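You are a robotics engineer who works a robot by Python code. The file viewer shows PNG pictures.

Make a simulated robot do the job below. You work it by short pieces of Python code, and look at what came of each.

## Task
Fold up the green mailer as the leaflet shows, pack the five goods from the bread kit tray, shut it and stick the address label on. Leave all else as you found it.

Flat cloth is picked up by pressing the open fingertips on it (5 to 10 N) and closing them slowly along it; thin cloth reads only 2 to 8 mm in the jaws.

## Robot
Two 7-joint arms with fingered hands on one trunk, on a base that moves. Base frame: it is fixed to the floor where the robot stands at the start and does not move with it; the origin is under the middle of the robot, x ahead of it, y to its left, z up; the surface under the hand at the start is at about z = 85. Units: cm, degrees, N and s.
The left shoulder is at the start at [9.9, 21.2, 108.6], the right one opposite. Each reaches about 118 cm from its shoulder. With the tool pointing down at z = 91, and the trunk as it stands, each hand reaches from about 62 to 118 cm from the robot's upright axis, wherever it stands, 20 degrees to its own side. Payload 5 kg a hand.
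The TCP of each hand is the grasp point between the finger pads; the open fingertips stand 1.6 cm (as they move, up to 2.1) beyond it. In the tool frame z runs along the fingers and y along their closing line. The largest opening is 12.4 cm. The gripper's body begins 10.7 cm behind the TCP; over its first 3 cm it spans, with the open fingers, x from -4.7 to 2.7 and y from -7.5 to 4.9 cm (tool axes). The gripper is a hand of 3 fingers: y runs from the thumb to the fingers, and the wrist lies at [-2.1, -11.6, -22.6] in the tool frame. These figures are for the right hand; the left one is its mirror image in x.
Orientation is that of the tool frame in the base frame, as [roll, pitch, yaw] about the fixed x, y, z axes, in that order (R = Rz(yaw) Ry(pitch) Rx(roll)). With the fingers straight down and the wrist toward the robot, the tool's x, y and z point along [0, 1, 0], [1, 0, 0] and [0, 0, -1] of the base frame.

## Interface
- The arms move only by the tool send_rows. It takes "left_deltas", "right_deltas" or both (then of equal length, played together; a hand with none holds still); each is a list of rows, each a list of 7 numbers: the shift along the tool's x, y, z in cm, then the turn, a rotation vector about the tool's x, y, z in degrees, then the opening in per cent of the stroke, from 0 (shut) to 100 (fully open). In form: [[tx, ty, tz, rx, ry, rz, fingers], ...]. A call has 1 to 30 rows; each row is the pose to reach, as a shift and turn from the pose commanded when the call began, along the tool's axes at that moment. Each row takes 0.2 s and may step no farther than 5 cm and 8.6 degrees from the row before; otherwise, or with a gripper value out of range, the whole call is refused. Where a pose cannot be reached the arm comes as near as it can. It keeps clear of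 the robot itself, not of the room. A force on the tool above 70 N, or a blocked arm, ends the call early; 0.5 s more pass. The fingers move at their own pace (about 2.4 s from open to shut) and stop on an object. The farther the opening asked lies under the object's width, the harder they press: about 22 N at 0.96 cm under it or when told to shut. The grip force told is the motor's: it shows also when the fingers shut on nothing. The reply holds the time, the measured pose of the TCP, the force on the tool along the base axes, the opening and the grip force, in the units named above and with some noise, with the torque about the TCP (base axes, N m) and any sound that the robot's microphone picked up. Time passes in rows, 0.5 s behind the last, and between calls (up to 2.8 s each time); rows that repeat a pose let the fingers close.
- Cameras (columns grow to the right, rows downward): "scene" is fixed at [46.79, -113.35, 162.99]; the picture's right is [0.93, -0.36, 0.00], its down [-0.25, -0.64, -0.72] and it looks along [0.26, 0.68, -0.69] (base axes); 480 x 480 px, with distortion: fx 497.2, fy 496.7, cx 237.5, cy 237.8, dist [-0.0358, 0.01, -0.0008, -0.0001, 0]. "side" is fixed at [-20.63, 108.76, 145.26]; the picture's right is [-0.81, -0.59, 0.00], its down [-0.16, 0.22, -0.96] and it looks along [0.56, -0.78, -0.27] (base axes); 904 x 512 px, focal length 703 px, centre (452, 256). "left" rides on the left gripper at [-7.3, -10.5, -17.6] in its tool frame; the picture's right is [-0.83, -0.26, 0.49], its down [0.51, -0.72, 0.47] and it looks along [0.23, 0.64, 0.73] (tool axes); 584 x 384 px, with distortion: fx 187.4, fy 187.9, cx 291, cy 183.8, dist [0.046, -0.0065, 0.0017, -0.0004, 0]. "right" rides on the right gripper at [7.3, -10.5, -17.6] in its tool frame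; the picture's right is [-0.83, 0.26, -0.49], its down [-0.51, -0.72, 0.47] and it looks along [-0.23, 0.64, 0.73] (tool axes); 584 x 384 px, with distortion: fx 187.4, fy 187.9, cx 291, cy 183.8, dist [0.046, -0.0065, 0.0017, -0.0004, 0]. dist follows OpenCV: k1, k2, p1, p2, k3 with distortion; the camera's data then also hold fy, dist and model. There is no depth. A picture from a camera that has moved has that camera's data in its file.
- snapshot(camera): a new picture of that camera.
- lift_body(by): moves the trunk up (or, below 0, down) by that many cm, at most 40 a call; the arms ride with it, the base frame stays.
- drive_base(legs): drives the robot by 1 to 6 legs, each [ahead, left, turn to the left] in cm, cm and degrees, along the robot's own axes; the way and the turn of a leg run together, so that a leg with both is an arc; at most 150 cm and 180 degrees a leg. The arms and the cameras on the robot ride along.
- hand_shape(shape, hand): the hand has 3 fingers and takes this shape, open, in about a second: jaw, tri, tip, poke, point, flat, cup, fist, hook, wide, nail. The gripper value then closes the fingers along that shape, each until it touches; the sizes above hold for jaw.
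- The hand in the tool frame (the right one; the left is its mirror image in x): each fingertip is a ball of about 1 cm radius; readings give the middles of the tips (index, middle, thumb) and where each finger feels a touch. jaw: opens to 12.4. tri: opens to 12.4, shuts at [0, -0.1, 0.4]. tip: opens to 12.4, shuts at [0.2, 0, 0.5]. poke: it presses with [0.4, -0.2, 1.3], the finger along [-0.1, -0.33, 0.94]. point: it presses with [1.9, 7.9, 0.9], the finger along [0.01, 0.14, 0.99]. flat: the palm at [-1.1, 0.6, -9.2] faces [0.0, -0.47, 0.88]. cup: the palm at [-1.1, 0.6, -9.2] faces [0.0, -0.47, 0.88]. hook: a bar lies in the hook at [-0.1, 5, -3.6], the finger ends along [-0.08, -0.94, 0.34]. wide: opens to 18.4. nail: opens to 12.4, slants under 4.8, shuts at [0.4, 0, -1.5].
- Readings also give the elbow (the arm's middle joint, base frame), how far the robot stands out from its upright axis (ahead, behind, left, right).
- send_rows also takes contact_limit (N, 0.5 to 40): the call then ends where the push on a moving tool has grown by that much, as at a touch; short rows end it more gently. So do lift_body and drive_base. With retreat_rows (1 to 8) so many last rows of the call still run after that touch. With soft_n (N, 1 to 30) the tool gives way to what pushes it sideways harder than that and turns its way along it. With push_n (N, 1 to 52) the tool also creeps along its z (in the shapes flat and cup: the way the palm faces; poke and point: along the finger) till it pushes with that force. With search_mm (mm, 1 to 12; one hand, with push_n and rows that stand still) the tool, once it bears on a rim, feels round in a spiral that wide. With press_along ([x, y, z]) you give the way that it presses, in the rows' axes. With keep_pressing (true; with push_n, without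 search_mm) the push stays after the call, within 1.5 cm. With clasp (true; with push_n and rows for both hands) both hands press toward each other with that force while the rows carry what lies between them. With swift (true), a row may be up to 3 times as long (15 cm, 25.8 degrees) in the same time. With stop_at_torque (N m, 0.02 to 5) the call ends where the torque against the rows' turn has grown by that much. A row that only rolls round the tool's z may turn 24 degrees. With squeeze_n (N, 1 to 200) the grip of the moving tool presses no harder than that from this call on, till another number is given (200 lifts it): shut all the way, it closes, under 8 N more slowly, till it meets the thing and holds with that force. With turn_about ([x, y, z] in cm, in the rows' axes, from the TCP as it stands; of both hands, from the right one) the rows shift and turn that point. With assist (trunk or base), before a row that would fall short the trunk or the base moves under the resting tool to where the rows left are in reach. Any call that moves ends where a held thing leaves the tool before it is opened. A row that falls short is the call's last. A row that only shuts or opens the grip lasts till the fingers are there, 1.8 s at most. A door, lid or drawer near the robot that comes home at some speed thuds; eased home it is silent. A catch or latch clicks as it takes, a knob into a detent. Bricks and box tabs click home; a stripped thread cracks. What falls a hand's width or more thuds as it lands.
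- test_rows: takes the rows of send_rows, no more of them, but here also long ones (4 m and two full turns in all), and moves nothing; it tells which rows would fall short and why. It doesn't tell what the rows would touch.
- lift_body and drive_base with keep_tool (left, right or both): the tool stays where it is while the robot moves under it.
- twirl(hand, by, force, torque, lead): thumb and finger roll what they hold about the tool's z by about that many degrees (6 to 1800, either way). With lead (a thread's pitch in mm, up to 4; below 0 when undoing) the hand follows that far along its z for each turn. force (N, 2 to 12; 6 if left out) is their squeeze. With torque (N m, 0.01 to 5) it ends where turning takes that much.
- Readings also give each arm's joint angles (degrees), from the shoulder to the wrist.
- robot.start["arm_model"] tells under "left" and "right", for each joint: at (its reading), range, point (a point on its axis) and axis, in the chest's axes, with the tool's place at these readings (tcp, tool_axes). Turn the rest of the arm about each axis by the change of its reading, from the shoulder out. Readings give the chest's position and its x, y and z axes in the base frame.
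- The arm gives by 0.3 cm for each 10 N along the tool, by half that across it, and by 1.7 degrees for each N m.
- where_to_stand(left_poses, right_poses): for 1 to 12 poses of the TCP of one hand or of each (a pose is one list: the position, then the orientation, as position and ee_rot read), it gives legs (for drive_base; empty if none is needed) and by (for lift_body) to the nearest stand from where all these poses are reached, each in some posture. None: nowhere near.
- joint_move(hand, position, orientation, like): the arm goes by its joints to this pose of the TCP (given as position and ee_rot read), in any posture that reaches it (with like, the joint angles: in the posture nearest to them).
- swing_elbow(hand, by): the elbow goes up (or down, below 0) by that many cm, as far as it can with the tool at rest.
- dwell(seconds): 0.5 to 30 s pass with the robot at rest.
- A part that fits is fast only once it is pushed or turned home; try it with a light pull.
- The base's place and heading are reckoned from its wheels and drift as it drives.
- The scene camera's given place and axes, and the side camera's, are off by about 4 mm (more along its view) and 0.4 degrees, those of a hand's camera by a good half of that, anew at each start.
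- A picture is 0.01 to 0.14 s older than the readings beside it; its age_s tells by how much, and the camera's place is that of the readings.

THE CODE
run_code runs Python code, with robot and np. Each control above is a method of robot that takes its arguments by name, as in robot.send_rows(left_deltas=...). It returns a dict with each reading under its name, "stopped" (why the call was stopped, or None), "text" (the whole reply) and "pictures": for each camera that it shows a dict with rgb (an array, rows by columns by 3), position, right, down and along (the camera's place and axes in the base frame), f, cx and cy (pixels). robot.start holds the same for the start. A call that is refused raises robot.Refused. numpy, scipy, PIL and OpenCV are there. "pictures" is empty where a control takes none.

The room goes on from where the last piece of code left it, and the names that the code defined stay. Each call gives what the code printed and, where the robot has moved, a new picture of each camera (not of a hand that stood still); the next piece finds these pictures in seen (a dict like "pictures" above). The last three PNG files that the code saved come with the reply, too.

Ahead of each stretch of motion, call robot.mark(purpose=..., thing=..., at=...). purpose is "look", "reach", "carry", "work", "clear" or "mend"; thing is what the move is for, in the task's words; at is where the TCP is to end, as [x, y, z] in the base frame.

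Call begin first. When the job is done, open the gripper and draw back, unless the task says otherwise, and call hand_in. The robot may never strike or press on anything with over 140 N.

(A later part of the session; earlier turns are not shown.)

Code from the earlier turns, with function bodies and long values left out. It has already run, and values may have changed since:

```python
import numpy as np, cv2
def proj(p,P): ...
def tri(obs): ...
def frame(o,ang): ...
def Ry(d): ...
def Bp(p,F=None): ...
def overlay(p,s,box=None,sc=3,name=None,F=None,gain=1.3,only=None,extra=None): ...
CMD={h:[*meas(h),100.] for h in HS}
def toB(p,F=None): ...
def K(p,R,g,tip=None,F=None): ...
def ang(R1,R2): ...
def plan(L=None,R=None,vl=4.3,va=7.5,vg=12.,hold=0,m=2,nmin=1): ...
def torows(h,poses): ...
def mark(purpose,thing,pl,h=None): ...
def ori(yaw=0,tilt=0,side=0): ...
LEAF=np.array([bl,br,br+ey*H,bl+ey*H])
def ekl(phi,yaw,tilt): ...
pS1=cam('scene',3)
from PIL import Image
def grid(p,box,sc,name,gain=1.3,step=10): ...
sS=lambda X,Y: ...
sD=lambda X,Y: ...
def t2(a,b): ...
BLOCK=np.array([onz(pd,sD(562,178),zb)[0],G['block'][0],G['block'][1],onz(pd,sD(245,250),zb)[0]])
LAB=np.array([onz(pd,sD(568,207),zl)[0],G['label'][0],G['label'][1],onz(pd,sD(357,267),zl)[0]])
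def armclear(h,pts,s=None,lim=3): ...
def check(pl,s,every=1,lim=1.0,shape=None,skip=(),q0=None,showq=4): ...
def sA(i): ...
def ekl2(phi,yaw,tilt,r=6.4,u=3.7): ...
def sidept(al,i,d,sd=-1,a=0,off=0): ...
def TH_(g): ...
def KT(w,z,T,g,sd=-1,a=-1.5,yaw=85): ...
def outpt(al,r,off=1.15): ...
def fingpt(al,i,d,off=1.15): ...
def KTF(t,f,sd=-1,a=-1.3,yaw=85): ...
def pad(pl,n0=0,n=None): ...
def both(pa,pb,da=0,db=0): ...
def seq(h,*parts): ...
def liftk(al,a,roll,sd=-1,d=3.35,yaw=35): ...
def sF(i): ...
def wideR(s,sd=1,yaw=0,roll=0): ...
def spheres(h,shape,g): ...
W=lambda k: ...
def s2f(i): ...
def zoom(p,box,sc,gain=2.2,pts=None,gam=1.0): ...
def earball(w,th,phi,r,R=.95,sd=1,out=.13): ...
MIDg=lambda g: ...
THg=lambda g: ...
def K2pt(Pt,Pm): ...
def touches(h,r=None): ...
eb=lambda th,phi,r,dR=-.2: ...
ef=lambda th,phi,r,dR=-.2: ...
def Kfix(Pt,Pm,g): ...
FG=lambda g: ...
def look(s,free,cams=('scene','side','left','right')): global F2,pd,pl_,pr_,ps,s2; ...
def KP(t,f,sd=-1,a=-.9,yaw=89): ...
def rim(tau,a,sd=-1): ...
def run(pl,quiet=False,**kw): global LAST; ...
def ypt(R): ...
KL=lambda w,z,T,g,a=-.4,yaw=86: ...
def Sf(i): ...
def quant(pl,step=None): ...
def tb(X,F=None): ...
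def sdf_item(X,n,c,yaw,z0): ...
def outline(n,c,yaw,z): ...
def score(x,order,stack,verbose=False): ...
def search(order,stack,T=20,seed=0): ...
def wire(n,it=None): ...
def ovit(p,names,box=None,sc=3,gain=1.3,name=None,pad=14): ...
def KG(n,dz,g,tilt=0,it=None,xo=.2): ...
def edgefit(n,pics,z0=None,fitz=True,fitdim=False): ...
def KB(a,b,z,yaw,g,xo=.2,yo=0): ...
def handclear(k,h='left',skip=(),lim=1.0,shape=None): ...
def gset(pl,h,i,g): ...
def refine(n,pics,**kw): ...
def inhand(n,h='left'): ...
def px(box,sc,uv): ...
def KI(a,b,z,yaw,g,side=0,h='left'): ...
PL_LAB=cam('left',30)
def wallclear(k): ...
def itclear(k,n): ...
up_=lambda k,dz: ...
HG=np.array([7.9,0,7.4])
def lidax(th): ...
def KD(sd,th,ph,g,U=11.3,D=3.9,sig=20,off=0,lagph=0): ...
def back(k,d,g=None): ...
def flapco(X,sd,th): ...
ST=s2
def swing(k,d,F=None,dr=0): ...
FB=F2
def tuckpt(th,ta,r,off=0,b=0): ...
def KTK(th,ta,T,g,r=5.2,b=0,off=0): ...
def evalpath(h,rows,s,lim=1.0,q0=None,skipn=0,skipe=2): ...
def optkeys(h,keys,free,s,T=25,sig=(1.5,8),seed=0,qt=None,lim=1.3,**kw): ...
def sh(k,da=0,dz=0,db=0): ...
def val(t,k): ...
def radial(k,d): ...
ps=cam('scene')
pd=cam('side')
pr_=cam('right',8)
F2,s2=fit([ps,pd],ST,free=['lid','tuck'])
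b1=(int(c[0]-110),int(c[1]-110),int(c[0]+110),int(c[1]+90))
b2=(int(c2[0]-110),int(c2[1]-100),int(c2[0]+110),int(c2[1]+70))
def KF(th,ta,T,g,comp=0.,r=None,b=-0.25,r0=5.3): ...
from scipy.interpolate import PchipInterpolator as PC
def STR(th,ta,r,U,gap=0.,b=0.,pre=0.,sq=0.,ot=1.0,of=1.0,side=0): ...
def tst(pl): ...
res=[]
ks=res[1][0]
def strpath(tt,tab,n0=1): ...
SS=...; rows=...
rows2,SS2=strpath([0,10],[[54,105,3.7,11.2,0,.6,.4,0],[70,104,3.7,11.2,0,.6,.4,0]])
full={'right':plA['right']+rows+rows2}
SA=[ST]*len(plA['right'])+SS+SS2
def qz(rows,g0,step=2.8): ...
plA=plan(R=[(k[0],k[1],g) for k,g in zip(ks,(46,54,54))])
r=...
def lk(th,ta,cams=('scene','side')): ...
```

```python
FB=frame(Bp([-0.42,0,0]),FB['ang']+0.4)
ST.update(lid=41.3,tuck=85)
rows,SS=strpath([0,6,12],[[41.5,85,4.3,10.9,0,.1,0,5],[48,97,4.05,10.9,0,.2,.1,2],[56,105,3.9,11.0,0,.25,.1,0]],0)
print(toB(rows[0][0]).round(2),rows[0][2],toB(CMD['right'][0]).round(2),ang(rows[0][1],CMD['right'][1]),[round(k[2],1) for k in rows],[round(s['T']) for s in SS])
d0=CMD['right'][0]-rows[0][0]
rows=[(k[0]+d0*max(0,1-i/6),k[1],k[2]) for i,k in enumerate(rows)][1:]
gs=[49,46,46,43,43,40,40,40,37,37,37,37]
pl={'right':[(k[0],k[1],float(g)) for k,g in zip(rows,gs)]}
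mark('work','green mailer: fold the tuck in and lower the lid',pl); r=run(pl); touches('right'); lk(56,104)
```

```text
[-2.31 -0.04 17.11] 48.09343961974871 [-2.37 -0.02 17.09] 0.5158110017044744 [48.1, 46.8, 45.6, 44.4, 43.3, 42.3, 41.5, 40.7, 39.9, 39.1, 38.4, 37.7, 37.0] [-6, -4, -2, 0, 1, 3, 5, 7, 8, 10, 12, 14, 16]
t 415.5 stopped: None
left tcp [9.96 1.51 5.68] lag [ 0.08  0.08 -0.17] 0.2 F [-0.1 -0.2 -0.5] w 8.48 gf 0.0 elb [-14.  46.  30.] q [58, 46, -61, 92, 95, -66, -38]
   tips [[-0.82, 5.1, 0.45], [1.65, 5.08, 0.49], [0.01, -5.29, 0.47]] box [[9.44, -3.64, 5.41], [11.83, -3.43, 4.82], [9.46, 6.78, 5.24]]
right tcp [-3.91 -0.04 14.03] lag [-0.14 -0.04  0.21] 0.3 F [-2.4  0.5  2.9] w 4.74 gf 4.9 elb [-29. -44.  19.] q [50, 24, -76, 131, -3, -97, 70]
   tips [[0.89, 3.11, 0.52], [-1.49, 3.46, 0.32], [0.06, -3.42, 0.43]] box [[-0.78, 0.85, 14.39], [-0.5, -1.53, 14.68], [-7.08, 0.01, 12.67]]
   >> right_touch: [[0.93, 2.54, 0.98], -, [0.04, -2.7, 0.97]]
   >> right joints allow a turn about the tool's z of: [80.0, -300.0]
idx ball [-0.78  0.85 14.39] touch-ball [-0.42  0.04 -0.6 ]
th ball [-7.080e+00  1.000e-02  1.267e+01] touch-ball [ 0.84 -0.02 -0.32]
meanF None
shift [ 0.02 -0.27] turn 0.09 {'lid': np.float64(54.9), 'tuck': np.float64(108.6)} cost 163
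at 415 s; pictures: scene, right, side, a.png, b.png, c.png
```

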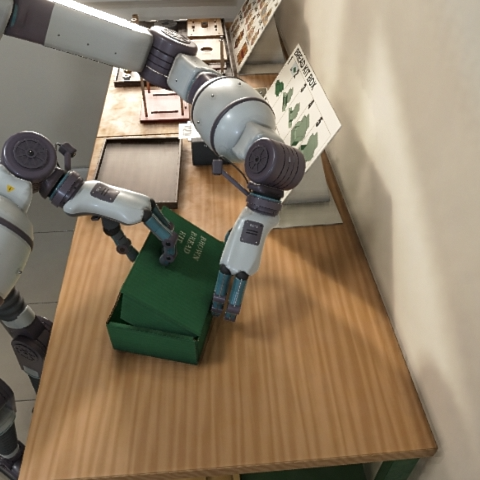

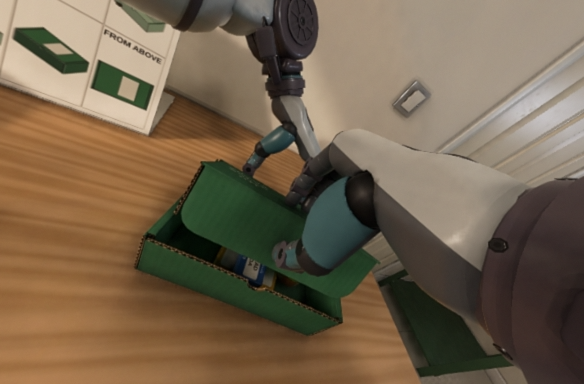

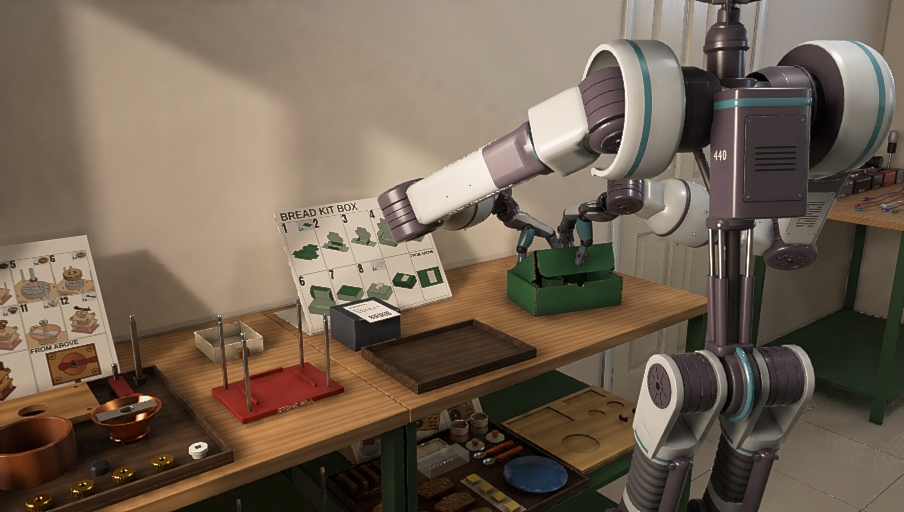

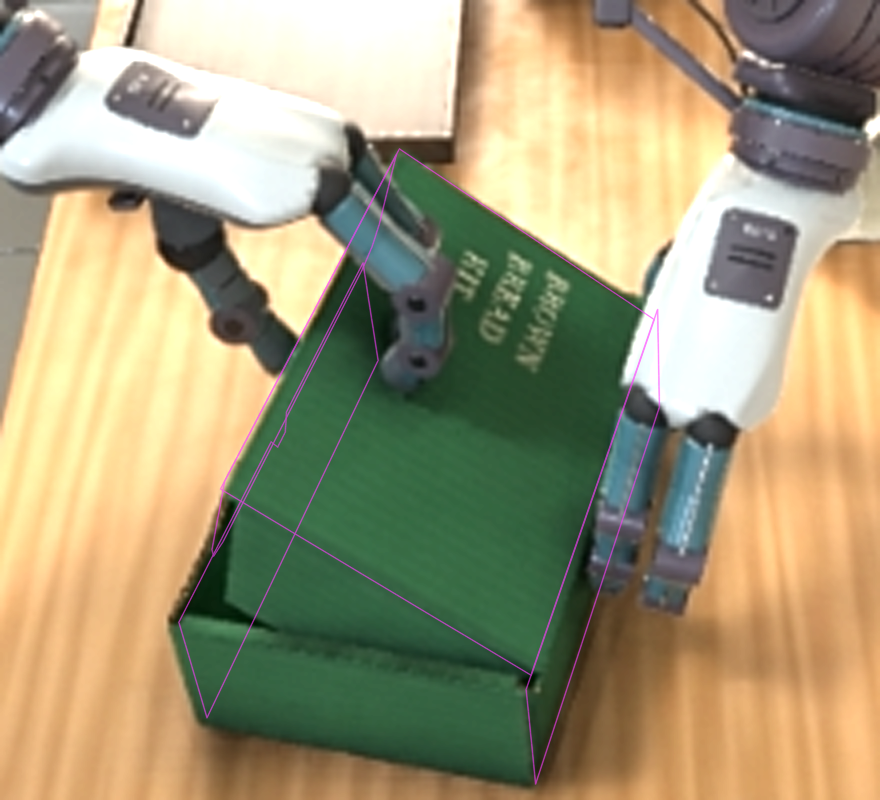

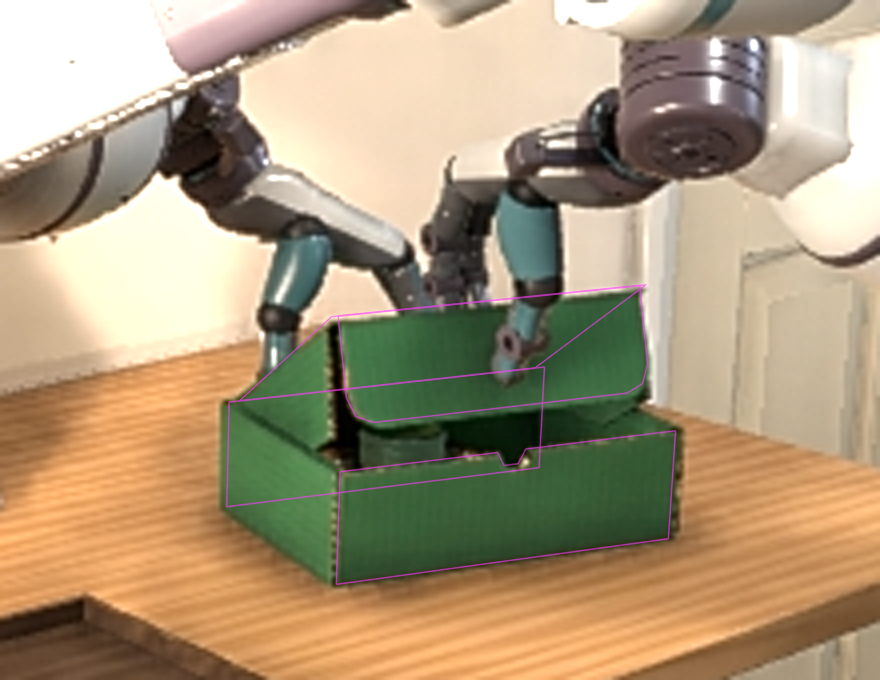

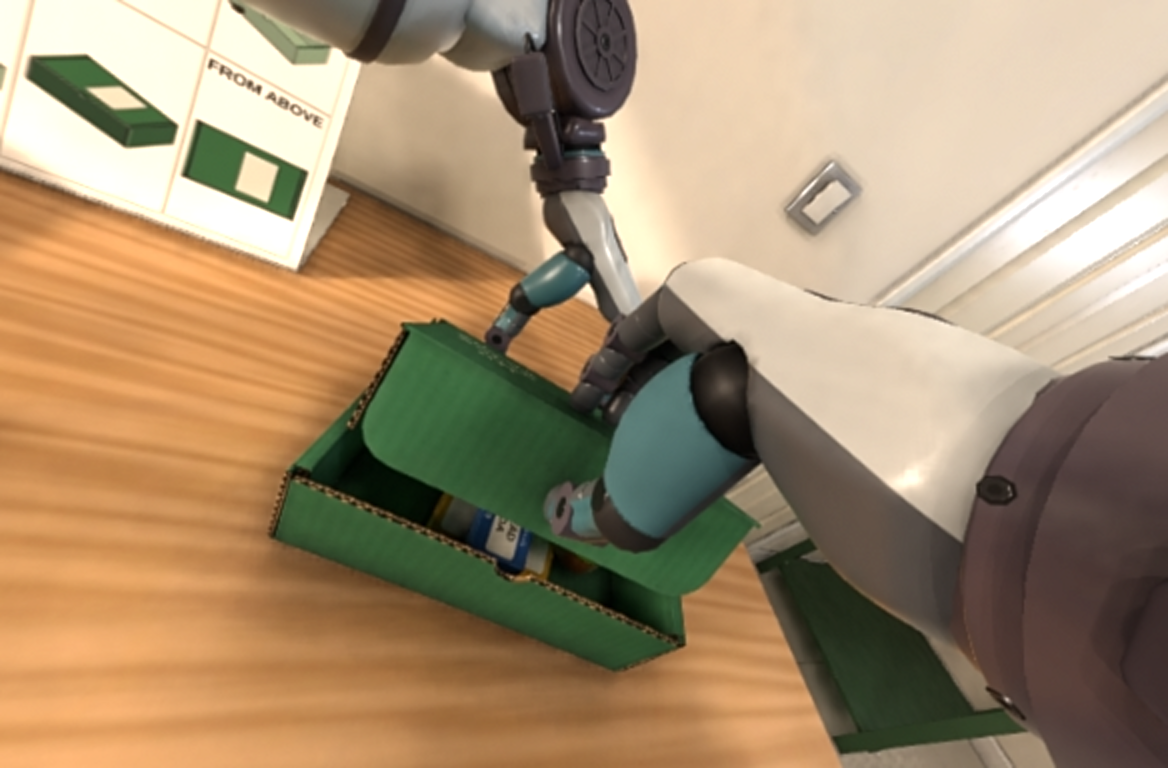

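```python
ST.update(lid=55,tuck=108)
k0=tuple(CMD['right']); fb=toB(k0[0]+k0[1]@FG(37)); print(fb.round(2))
T0=16
def KL(th,T_,g,dU=0):
    P=HG+Ry(-(th-55))@(fb-HG)+lidax(th)[0]*dU
    return K(P,ori(0,T_),g,tip=FG(g))
print(toB(KL(55,16,37)[0]).round(2),toB(k0[0]).round(2),ang(KL(55,16,37)[1],k0[1]))
ths=[56,58,60.5,63,65.5,67.5,69, 69.7,70.2,70.7,71.3,72.3, 74,76.5,79,81.5,84,86,87.5,89,90,91]
Ts=[t-39 for t in ths[:7]]+[29.5,29,28,27,26]+[25,24,23,22,21,20,20,20,20,20]
gs=[37]*7+[40.5,44,47.5,51,54.5]+[58]*10
pl={'right':[KL(a,b,c) for a,b,c in zip(ths,Ts,gs)]}
def taufor(th):
    E=HG+lidax(th)[0]*15.4; return 180-np.degrees(np.arcsin((E[0]+7.7)/6.7))-th
check(pl,lambda i:dict(ST,lid=ths[i],tuck=108 if i<8 else taufor(ths[i])),every=2,lim=.8)
print(tst(pl))
```

```text
[-0.51 -0.35 14.23]
[-3.77  0.   13.82] [-3.77  0.   13.82] 0.057680955702858056
0  r[-3.9  0.  13.6] g37  q[50, 24, -77, 131, -4, -96, 70] elb[-29. -44.  19.] | r.midtip/lid:-0.2 r.thtip/tuck:-0.2
2  r[-4.3  0.  12.7] g37  | r.idxtip/lid:-0.2 r.thtip/tuck:-0.2
4  r[-4.7  0.  11.6] g37  q[47, 26, -83, 131, -20, -92, 74] elb[-32. -45.  18.] | r.idxtip/lid:-0.2 r.thtip/tuck:-0.2
6  r[-5.   0.  10.8] g37  | r.thtip/f:0.7 r.midtip/lid:-0.2 r.thtip/tuck:-0.2
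8  r[-5.5  0.  10.4] g44  q[46, 27, -85, 131, -25, -91, 76] elb[-33. -45.  17.] | r.thtip/f:0.4 r.midtip/lid:-0.2 r.thtip/tuck:0.1
10  r[-6.   0.  10.2] g51  | r.midtip/lid:-0.2
12  r[-6.6  0.   9.7] g58  q[46, 27, -84, 131, -21, -92, 75] elb[-33. -45.  17.] | r.idxtip/lid:-0.2
14  r[-6.9  0.   8.9] g58  | r.midtip/lid:-0.2
16  r[-7.2  0.   8.1] g58  q[45, 27, -83, 131, -17, -92, 74] elb[-33. -45.  17.] | r.idxtip/lid:-0.2
18  r[-7.3  0.   7.6] g58  | r.idxtip/lid:-0.2
20  r[-7.3  0.   7.1] g58  q[45, 27, -84, 130, -16, -92, 75] elb[-34. -45.  17.] | r.idxtip/lid:-0.2
21  r[-7.4  0.   6.9] g58  q[45, 27, -84, 130, -16, -91, 75] elb[-34. -45.  17.] | r.idxtip/lid:-0.2
every row is in reach
at 415 s; pictures: scene, side
```

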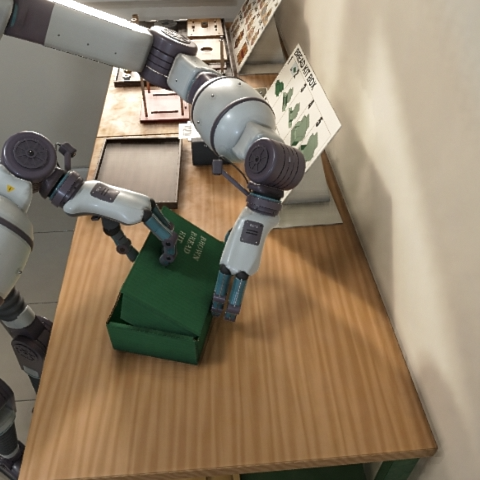

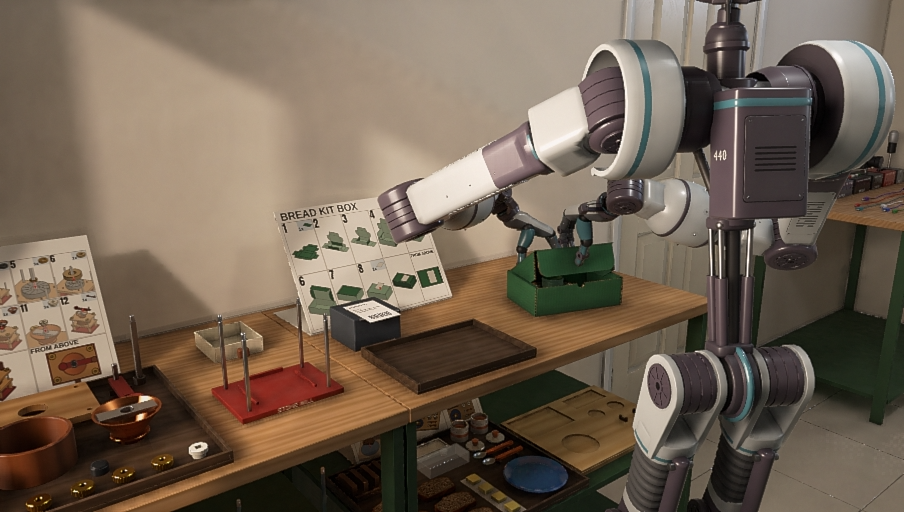

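```python
mark('work','green mailer: tuck in and shut the lid',pl); r=run(pl,contact_limit=12); touches('right'); lk(90,90)
```

```text
t 420.2 stopped: None
left tcp [9.95 1.5  5.68] lag [ 0.07  0.07 -0.17] 0.2 F [ 1.1 -0.   0.3] w 8.48 gf 0.1 elb [-14.  46.  30.] q [58, 46, -61, 92, 95, -66, -38]
   tips [[-0.82, 5.1, 0.45], [1.65, 5.08, 0.49], [0.01, -5.29, 0.47]] box [[9.44, -3.65, 5.41], [11.83, -3.45, 4.82], [9.46, 6.77, 5.24]]
right tcp [-7.38 -0.15  7.19] lag [-0.03 -0.15  0.29] 1.1 F [-0.7 -0.4  8. ] w 7.27 gf 0.0 elb [-34. -45.  16.] q [45, 27, -84, 130, -17, -91, 75]
   tips [[0.94, 4.47, 0.46], [-1.51, 4.72, 0.48], [0.05, -4.66, 0.4]] box [[-3.05, 0.82, 8.36], [-2.8, -1.63, 8.43], [-11.59, -0.12, 5.15]]
   >> right_touch: [-, [-1.49, 4.63, 1.55], -]
   >> right joints allow a turn about the tool's z of: [70.0, -110.0]
mid ball [-2.8  -1.63  8.43] touch-ball [ 0.3   0.02 -1.03]
meanF None
shift [-0.13 -0.18] turn 0.05 {'lid': np.float64(90.6), 'tuck': np.float64(90.0)} cost 92
at 420 s; pictures: scene, right, side, a.png, b.png, c.png
```

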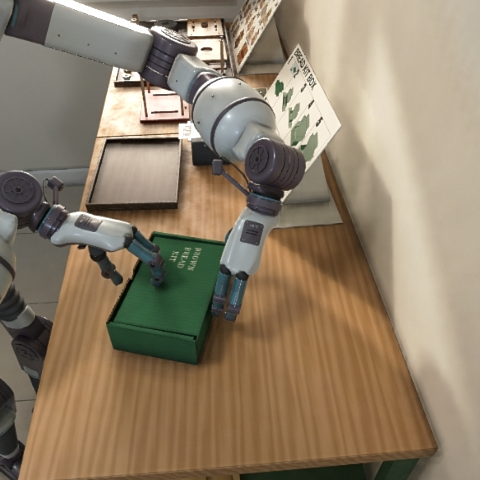

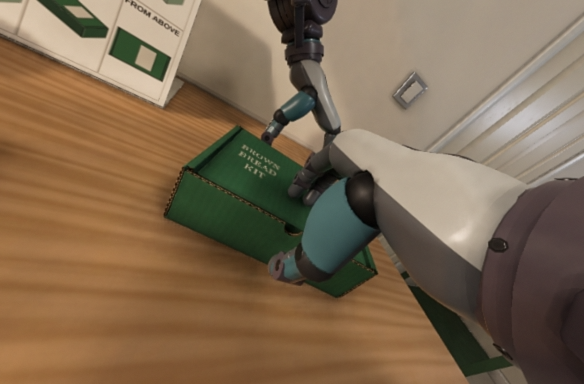

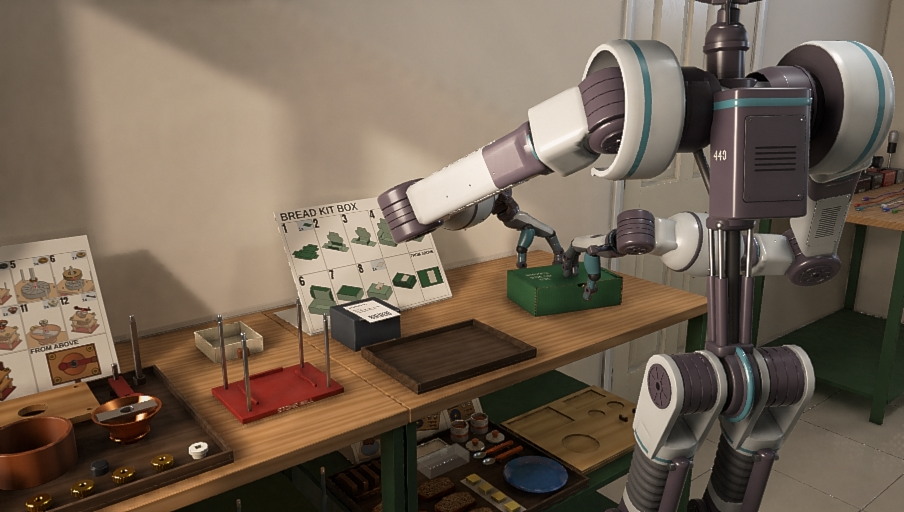

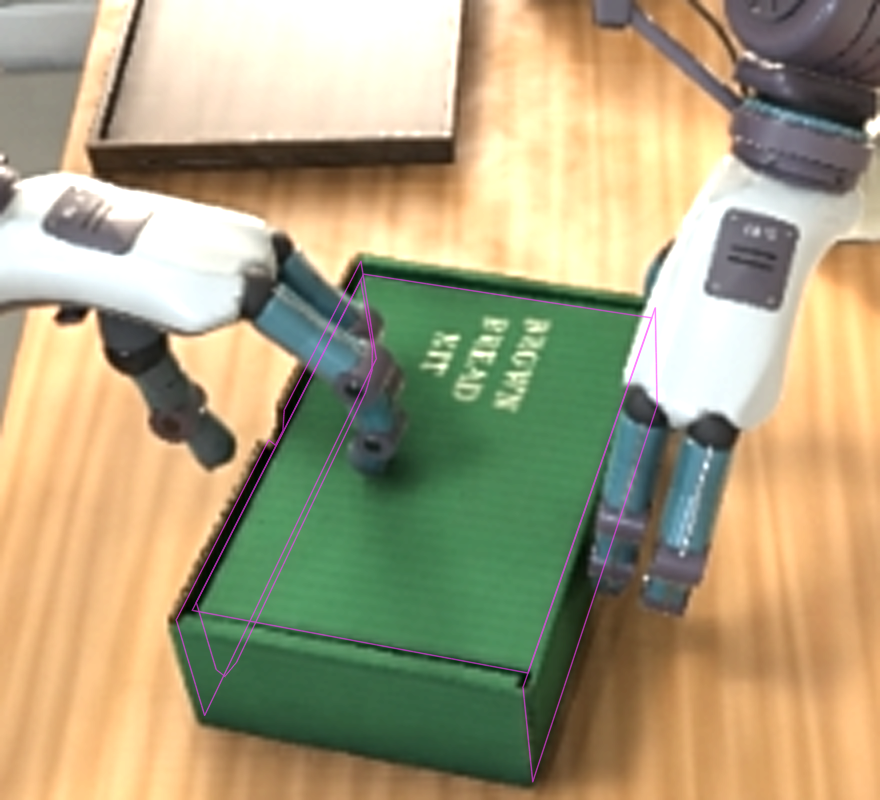

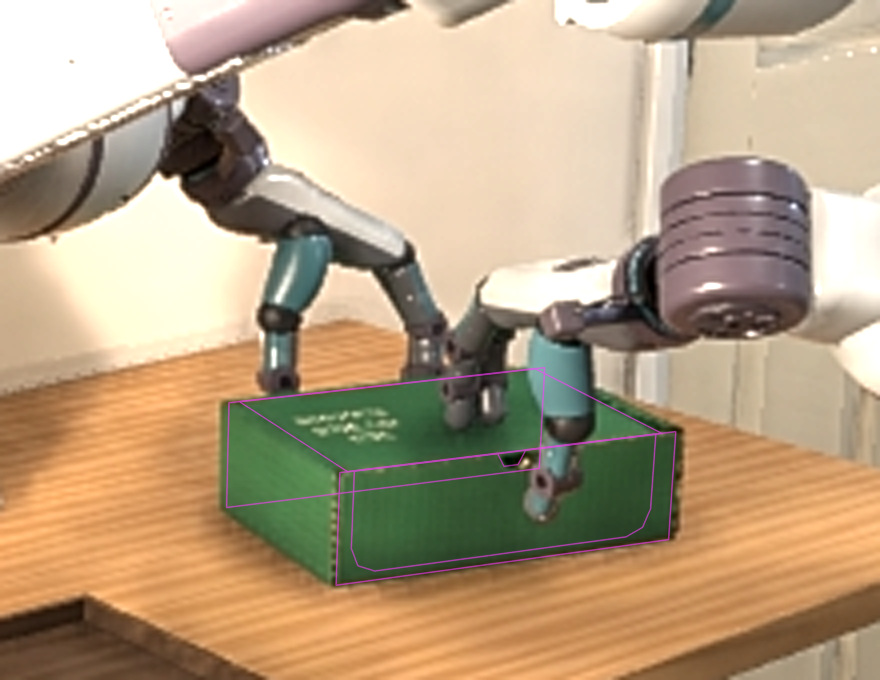

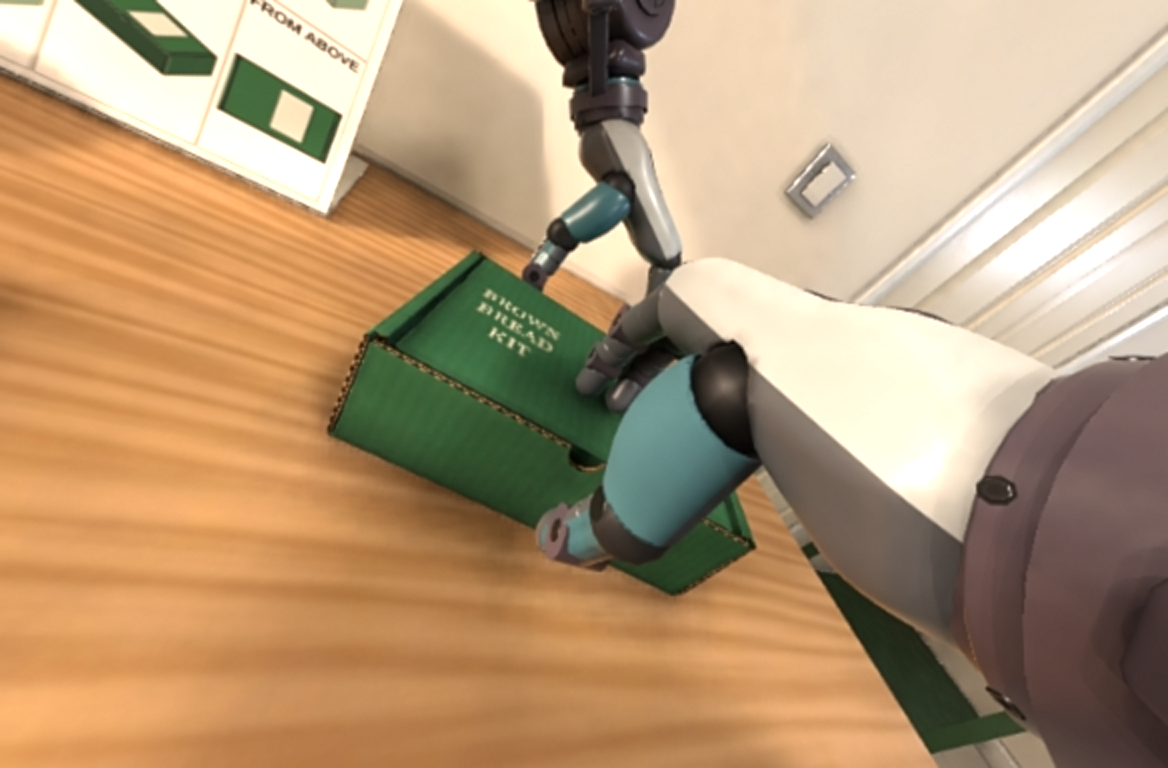

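```python
ST.update(lid=90.5,tuck=86,dl=88,dr=88)
print(BLOCK.round(1),LAB.round(1),LEAF.round(1)); print([toB(x).round(1) for x in BLOCK],[toB(x).round(1) for x in LAB])
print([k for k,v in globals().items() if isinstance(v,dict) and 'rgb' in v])
cL=LAB.mean(0); 
for p in (ps,pd,PL_LAB): print(proj(p,cL).round(0),np.round(p['position'],1))
u=proj(pd,cL); a=zoom(pd,(int(u[0]-60),int(u[1]-30),int(u[0]+60),int(u[1]+55)),9,gain=1.1)
Image.fromarray(a).save('a.png')
u=proj(PL_LAB,cL); x0,y0=max(0,int(u[0]-90)),max(0,int(u[1]-70))
Image.fromarray(zoom(PL_LAB,(x0,y0,min(584,x0+180),min(384,y0+150)),6,gain=1.1)).save('b.png')
u=proj(pd,LEAF.mean(0)); Image.fromarray(zoom(pd,(int(u[0]-100),int(u[1]-75),int(u[0]+100),int(u[1]+75)),6,gain=1.2)).save('c.png')
```

```text
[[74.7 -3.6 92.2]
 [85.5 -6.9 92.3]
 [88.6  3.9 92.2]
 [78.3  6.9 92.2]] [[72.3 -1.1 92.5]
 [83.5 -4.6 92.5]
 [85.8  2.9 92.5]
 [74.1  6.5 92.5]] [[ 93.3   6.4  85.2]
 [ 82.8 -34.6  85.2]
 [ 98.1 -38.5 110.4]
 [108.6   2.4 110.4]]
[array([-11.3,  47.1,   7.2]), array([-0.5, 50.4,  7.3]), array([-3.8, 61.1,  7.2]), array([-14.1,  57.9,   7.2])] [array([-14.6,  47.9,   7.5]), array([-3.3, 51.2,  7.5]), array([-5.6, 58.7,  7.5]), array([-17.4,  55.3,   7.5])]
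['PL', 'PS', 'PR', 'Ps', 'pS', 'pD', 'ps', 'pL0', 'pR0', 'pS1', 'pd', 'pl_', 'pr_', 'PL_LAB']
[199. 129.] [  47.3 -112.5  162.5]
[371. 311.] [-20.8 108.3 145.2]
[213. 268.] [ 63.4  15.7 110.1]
at 420 s; pictures: a.png, b.png, c.png
```

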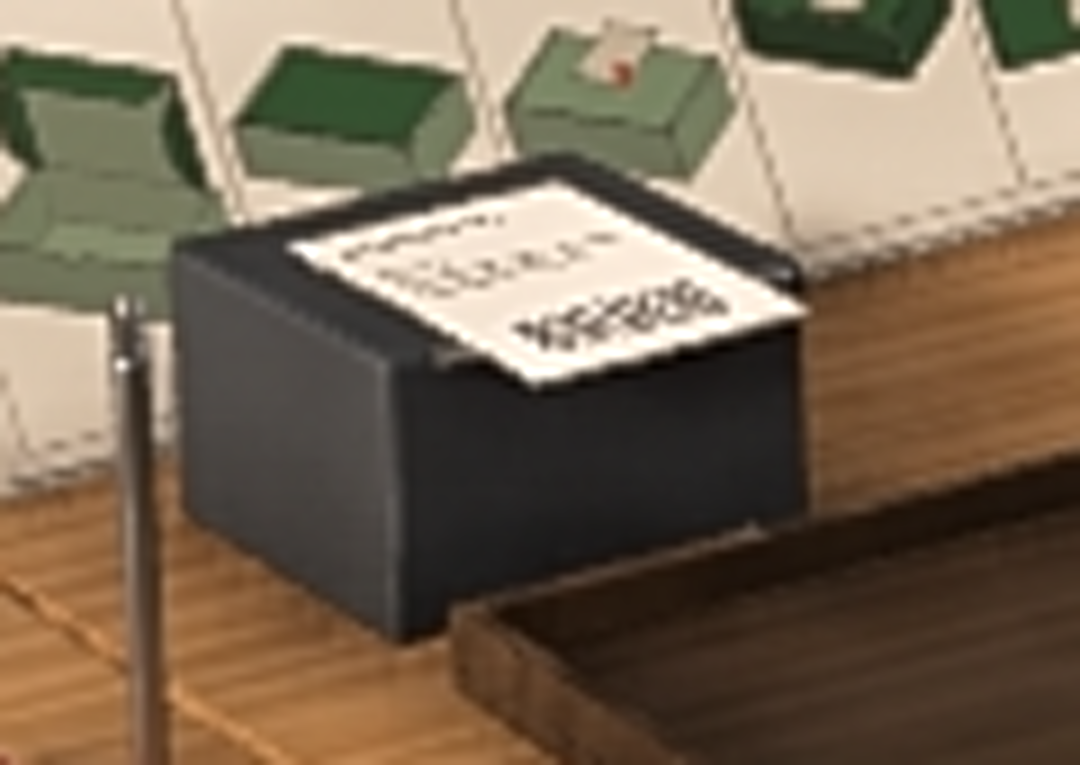

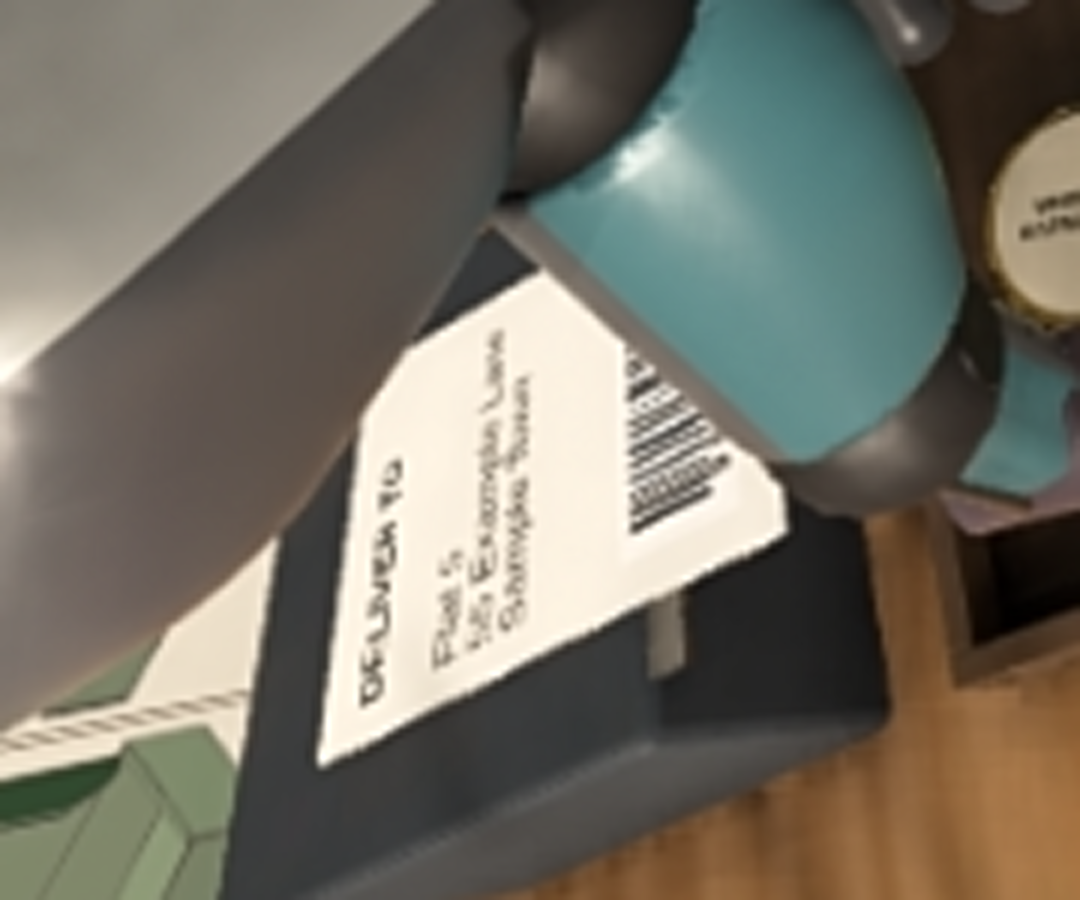

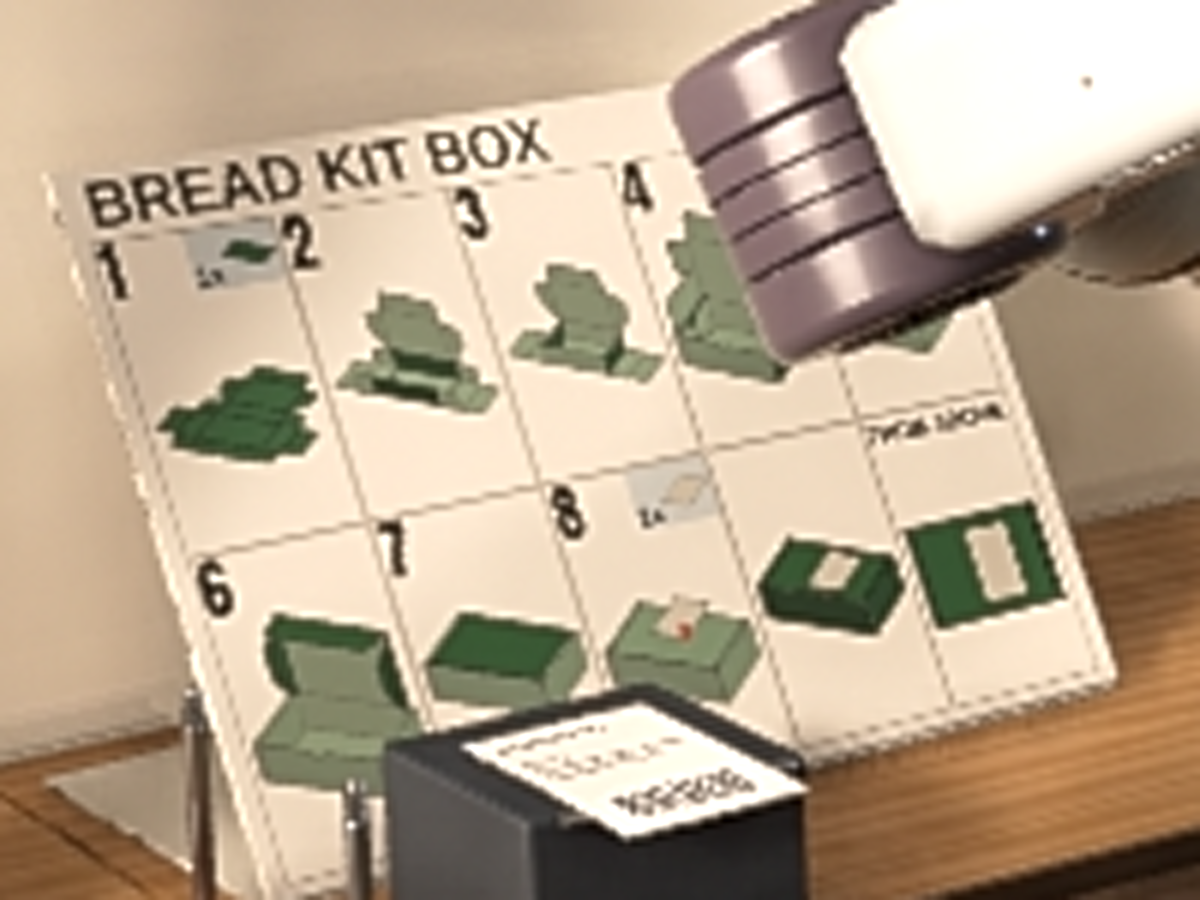

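```python
def drawpoly(p,P,box,sc,gain=1.1,col=(255,0,255)):
    im=zoom(p,box,sc,gain=gain)
    for Q in P:
        Q=np.vstack([np.linspace(Q[i],Q[(i+1)%len(Q)],8) for i in range(len(Q))]); uv=(proj(p,Q)-box[:2]+.5)*sc-.5
        for i in range(len(uv)-1): cv2.line(im,tuple(np.round(uv[i]*8).astype(int)),tuple(np.round(uv[i+1]*8).astype(int)),col,1,cv2.LINE_AA,3)
    return im
def boxat(p,X,w,h):
    u=proj(p,X); H_,W_=p['rgb'].shape[:2]; x0=int(np.clip(u[0]-w/2,0,W_-w)); y0=int(np.clip(u[1]-h/2,0,H_-h)); return np.array([x0,y0,x0+w,y0+h])
ims=[]
for n in ('PS','Ps','pS','pS1','ps'):
    p=globals()[n]; print(n,np.round(p['position'],1),p['rgb'].shape); ims.append(drawpoly(p,[LAB,BLOCK],boxat(p,cL,70,60),5))
Image.fromarray(np.vstack([np.hstack(ims[:3]),np.hstack(ims[3:]+[ims[0]*0])])).save('a.png')
Image.fromarray(drawpoly(pd,[LAB,BLOCK],boxat(pd,cL,100,60),10)).save('b.png')
Image.fromarray(drawpoly(PL_LAB,[LAB,BLOCK],boxat(PL_LAB,cL,180,150),6)).save('c.png')
```

```text
PS [  46.8 -113.4  163. ] (480, 480, 3)
Ps [-20.6 108.8 145.3] (512, 904, 3)
pS [  47.3 -112.5  162.5] (480, 480, 3)
pS1 [  47.3 -112.5  162.5] (480, 480, 3)
ps [  47.3 -112.5  162.5] (480, 480, 3)
at 420 s; pictures: a.png, b.png, c.png
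```

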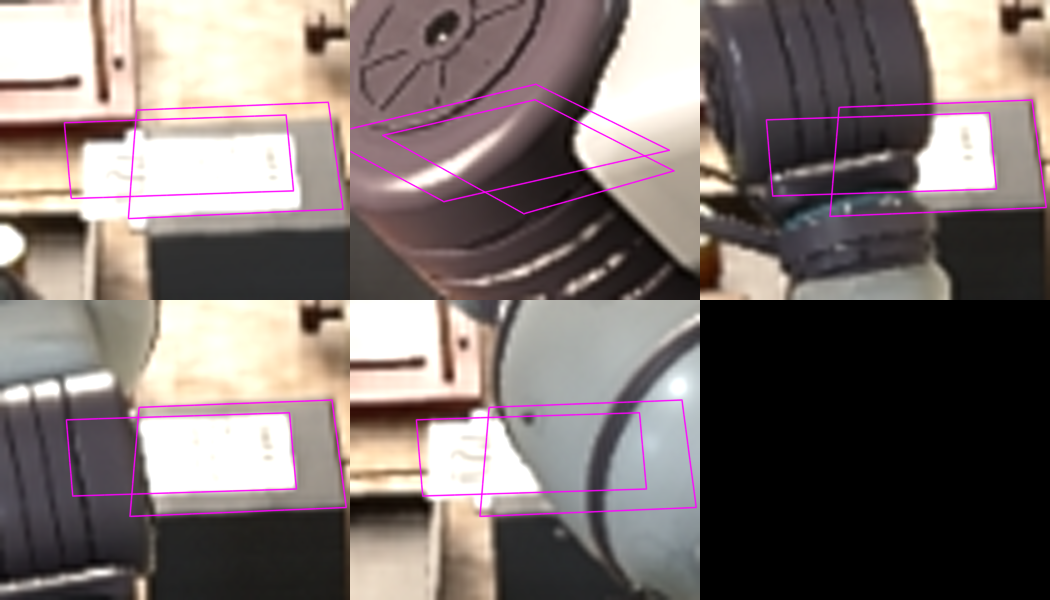

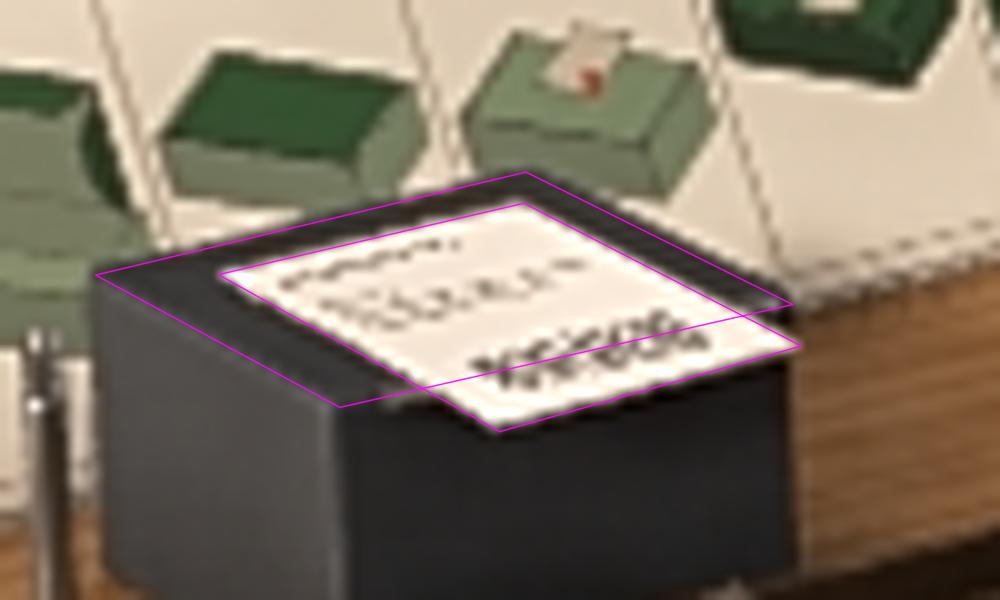

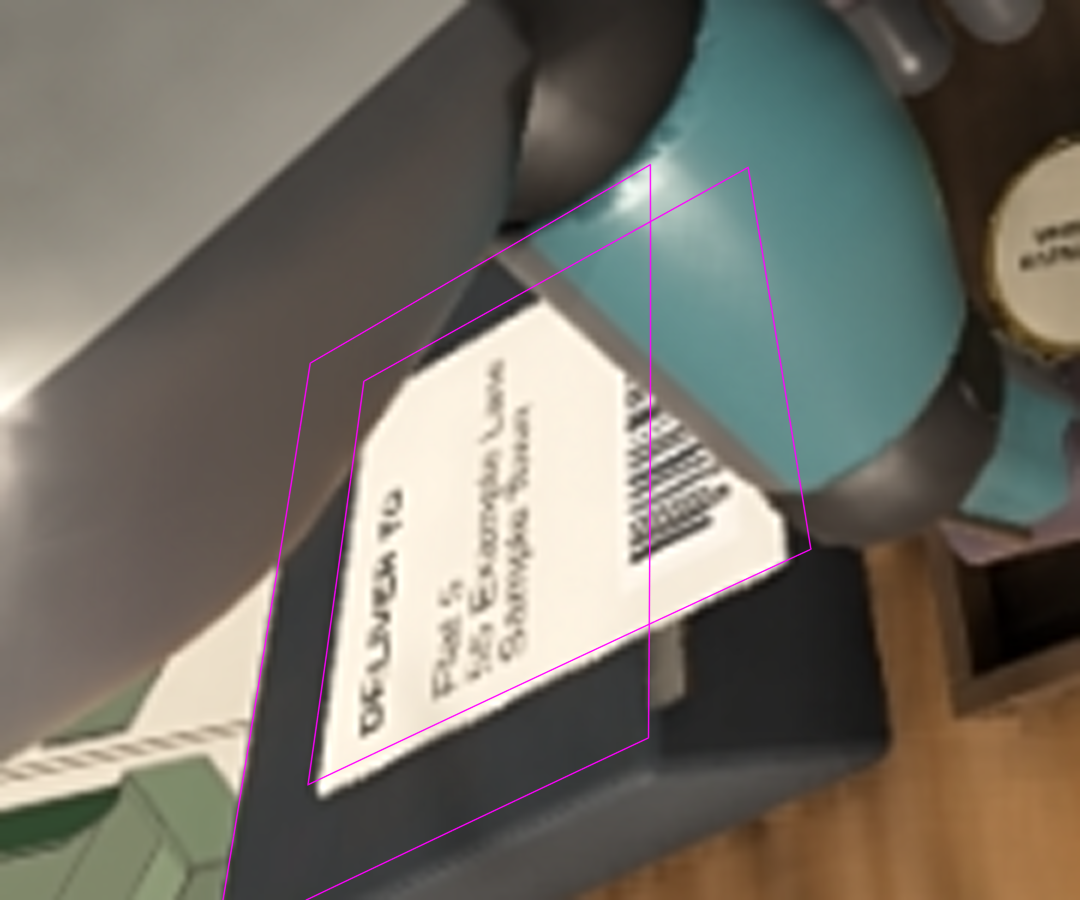

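```python
bs=boxat(ps,cL,70,60); bd=boxat(pd,cL,100,60); bl=boxat(PL_LAB,cL,180,150); bs1=boxat(pS1,cL,70,60)
NR=tri([(ps,px(bs,5,(433-350,498-300))),(pd,px(bd,10,(801,345)))])
NL=tri([(ps,px(bs,5,(427-350,423-300))),(pd,px(bd,10,(497,431))),(PL_LAB,px(bl,6,(789,561)))])
FL=tri([(pS1,px(bs1,5,(291,413-300))),(pd,px(bd,10,(218,274))),(PL_LAB,px(bl,6,(317,799)))])
FR=tri([(pS1,px(bs1,5,(297,489-300))),(pd,px(bd,10,(524,203)))])
print(NR,NL,FL,FR)
```

```text
(array([72.71967856, -1.50682287, 92.38207326]), [array([-0.2,  0.3]), array([-0.4, -0.3])]) (array([74.58864903,  6.26013472, 92.30654484]), [array([-0.1,  0.1]), array([-0.6, -0. ]), array([ 0.2, -1.2])]) (array([85.84912667,  3.04963121, 92.37542546]), [array([-0.3,  0. ]), array([-0.5,  0.6]), array([-1. , -1.1])]) (array([83.56115239, -4.68456831, 92.48615482]), [array([-0.,  0.]), array([-0., -0.])])
at 420 s; pictures: none, as the robot has not moved
```

```python
LAB=np.array([NR[0],FR[0],FL[0],NL[0]]); LH=-16.1; LD=np.array([np.cos(np.radians(LH)),np.sin(np.radians(LH)),0]); LN=(LAB[0]+LAB[3])/2
YL=LH-FB['ang']; print(YL,toB(LN).round(2))
def KLAB(s,T_,g,dz=0,side=0,yaw=None): return K(toB(LN+LD*s+[0,0,dz]),ori(YL if yaw is None else yaw,T_,side),g,tip=(.2,0,.45))
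kpre=KLAB(-4,58,16,.3); kg=KLAB(1.4,58,16)
k1=sh(tuple(CMD['left']),da=.5,dz=7,db=2)
ks=[(k1[0],k1[1],35),K((0,22,19),ori(-45,20,-6),20),K((-18,42,13),ori(0,48),16),kpre]
pl=plan(L=ks); print(len(pl['left'])); check(pl,ST,every=2,lim=1.6,showq=2); print(tst(pl))
```

```text
17.375411979883822 [-15.44  51.57   7.34]
21
0  l[10.1  1.7  7.2] g43  q[59, 46, -61, 93, 96, -67, -38] elb[-14.  46.  31.] | l.idxtip/b:0.4 l.idxtip/lid:0.5
2  l[10.3  4.1 13.5] g34  q[62, 50, -59, 96, 99, -70, -35] elb[-14.  48.  34.] | 
4  l[ 7.6 10.2 16.8] g26  q[55, 63, -53, 108, 100, -58, -29] elb[-22.  56.  37.] | 
6  l[ 4.5 15.4 18.3] g23  q[46, 77, -51, 119, 99, -39, -22] elb[-30.  63.  43.] | 
8  l[ 1.  20.5 19. ] g21  q[38, 92, -53, 128, 92, -15, -11] elb[-37.  66.  52.] | 
10  l[-3.4 25.9 18.7] g19  q[93, 105, -114, 135, 34, -7, 41] elb[-48.  67.  52.] | 
12  l[-9.  31.  17.4] g17  q[113, 126, -137, 140, 17, -9, 45] elb[-65.  64.  43.] | 
14  l[-14.2  36.   15.6] g16  q[118, 147, -143, 141, 8, -3, 40] elb[-78.  54.  36.] | 
16  l[-17.8  41.3  13.3] g16  IKERR q[122, 147, -145, 137, 10, 5, 27] elb[-77.  53.  34.] | 
18  l[-19.3  47.1  10. ] g16  IKERR q[126, 147, -147, 132, 44, 17, -13] elb[-76.  53.  32.] | 
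20  l[-19.6  50.1   7.9] g16  IKERR q[117, 147, -147, 127, 79, 47, -38] elb[-78.  54.  37.] thtip/goods:0.5 | 
every row is in reach
at 420 s; pictures: scene, side
```

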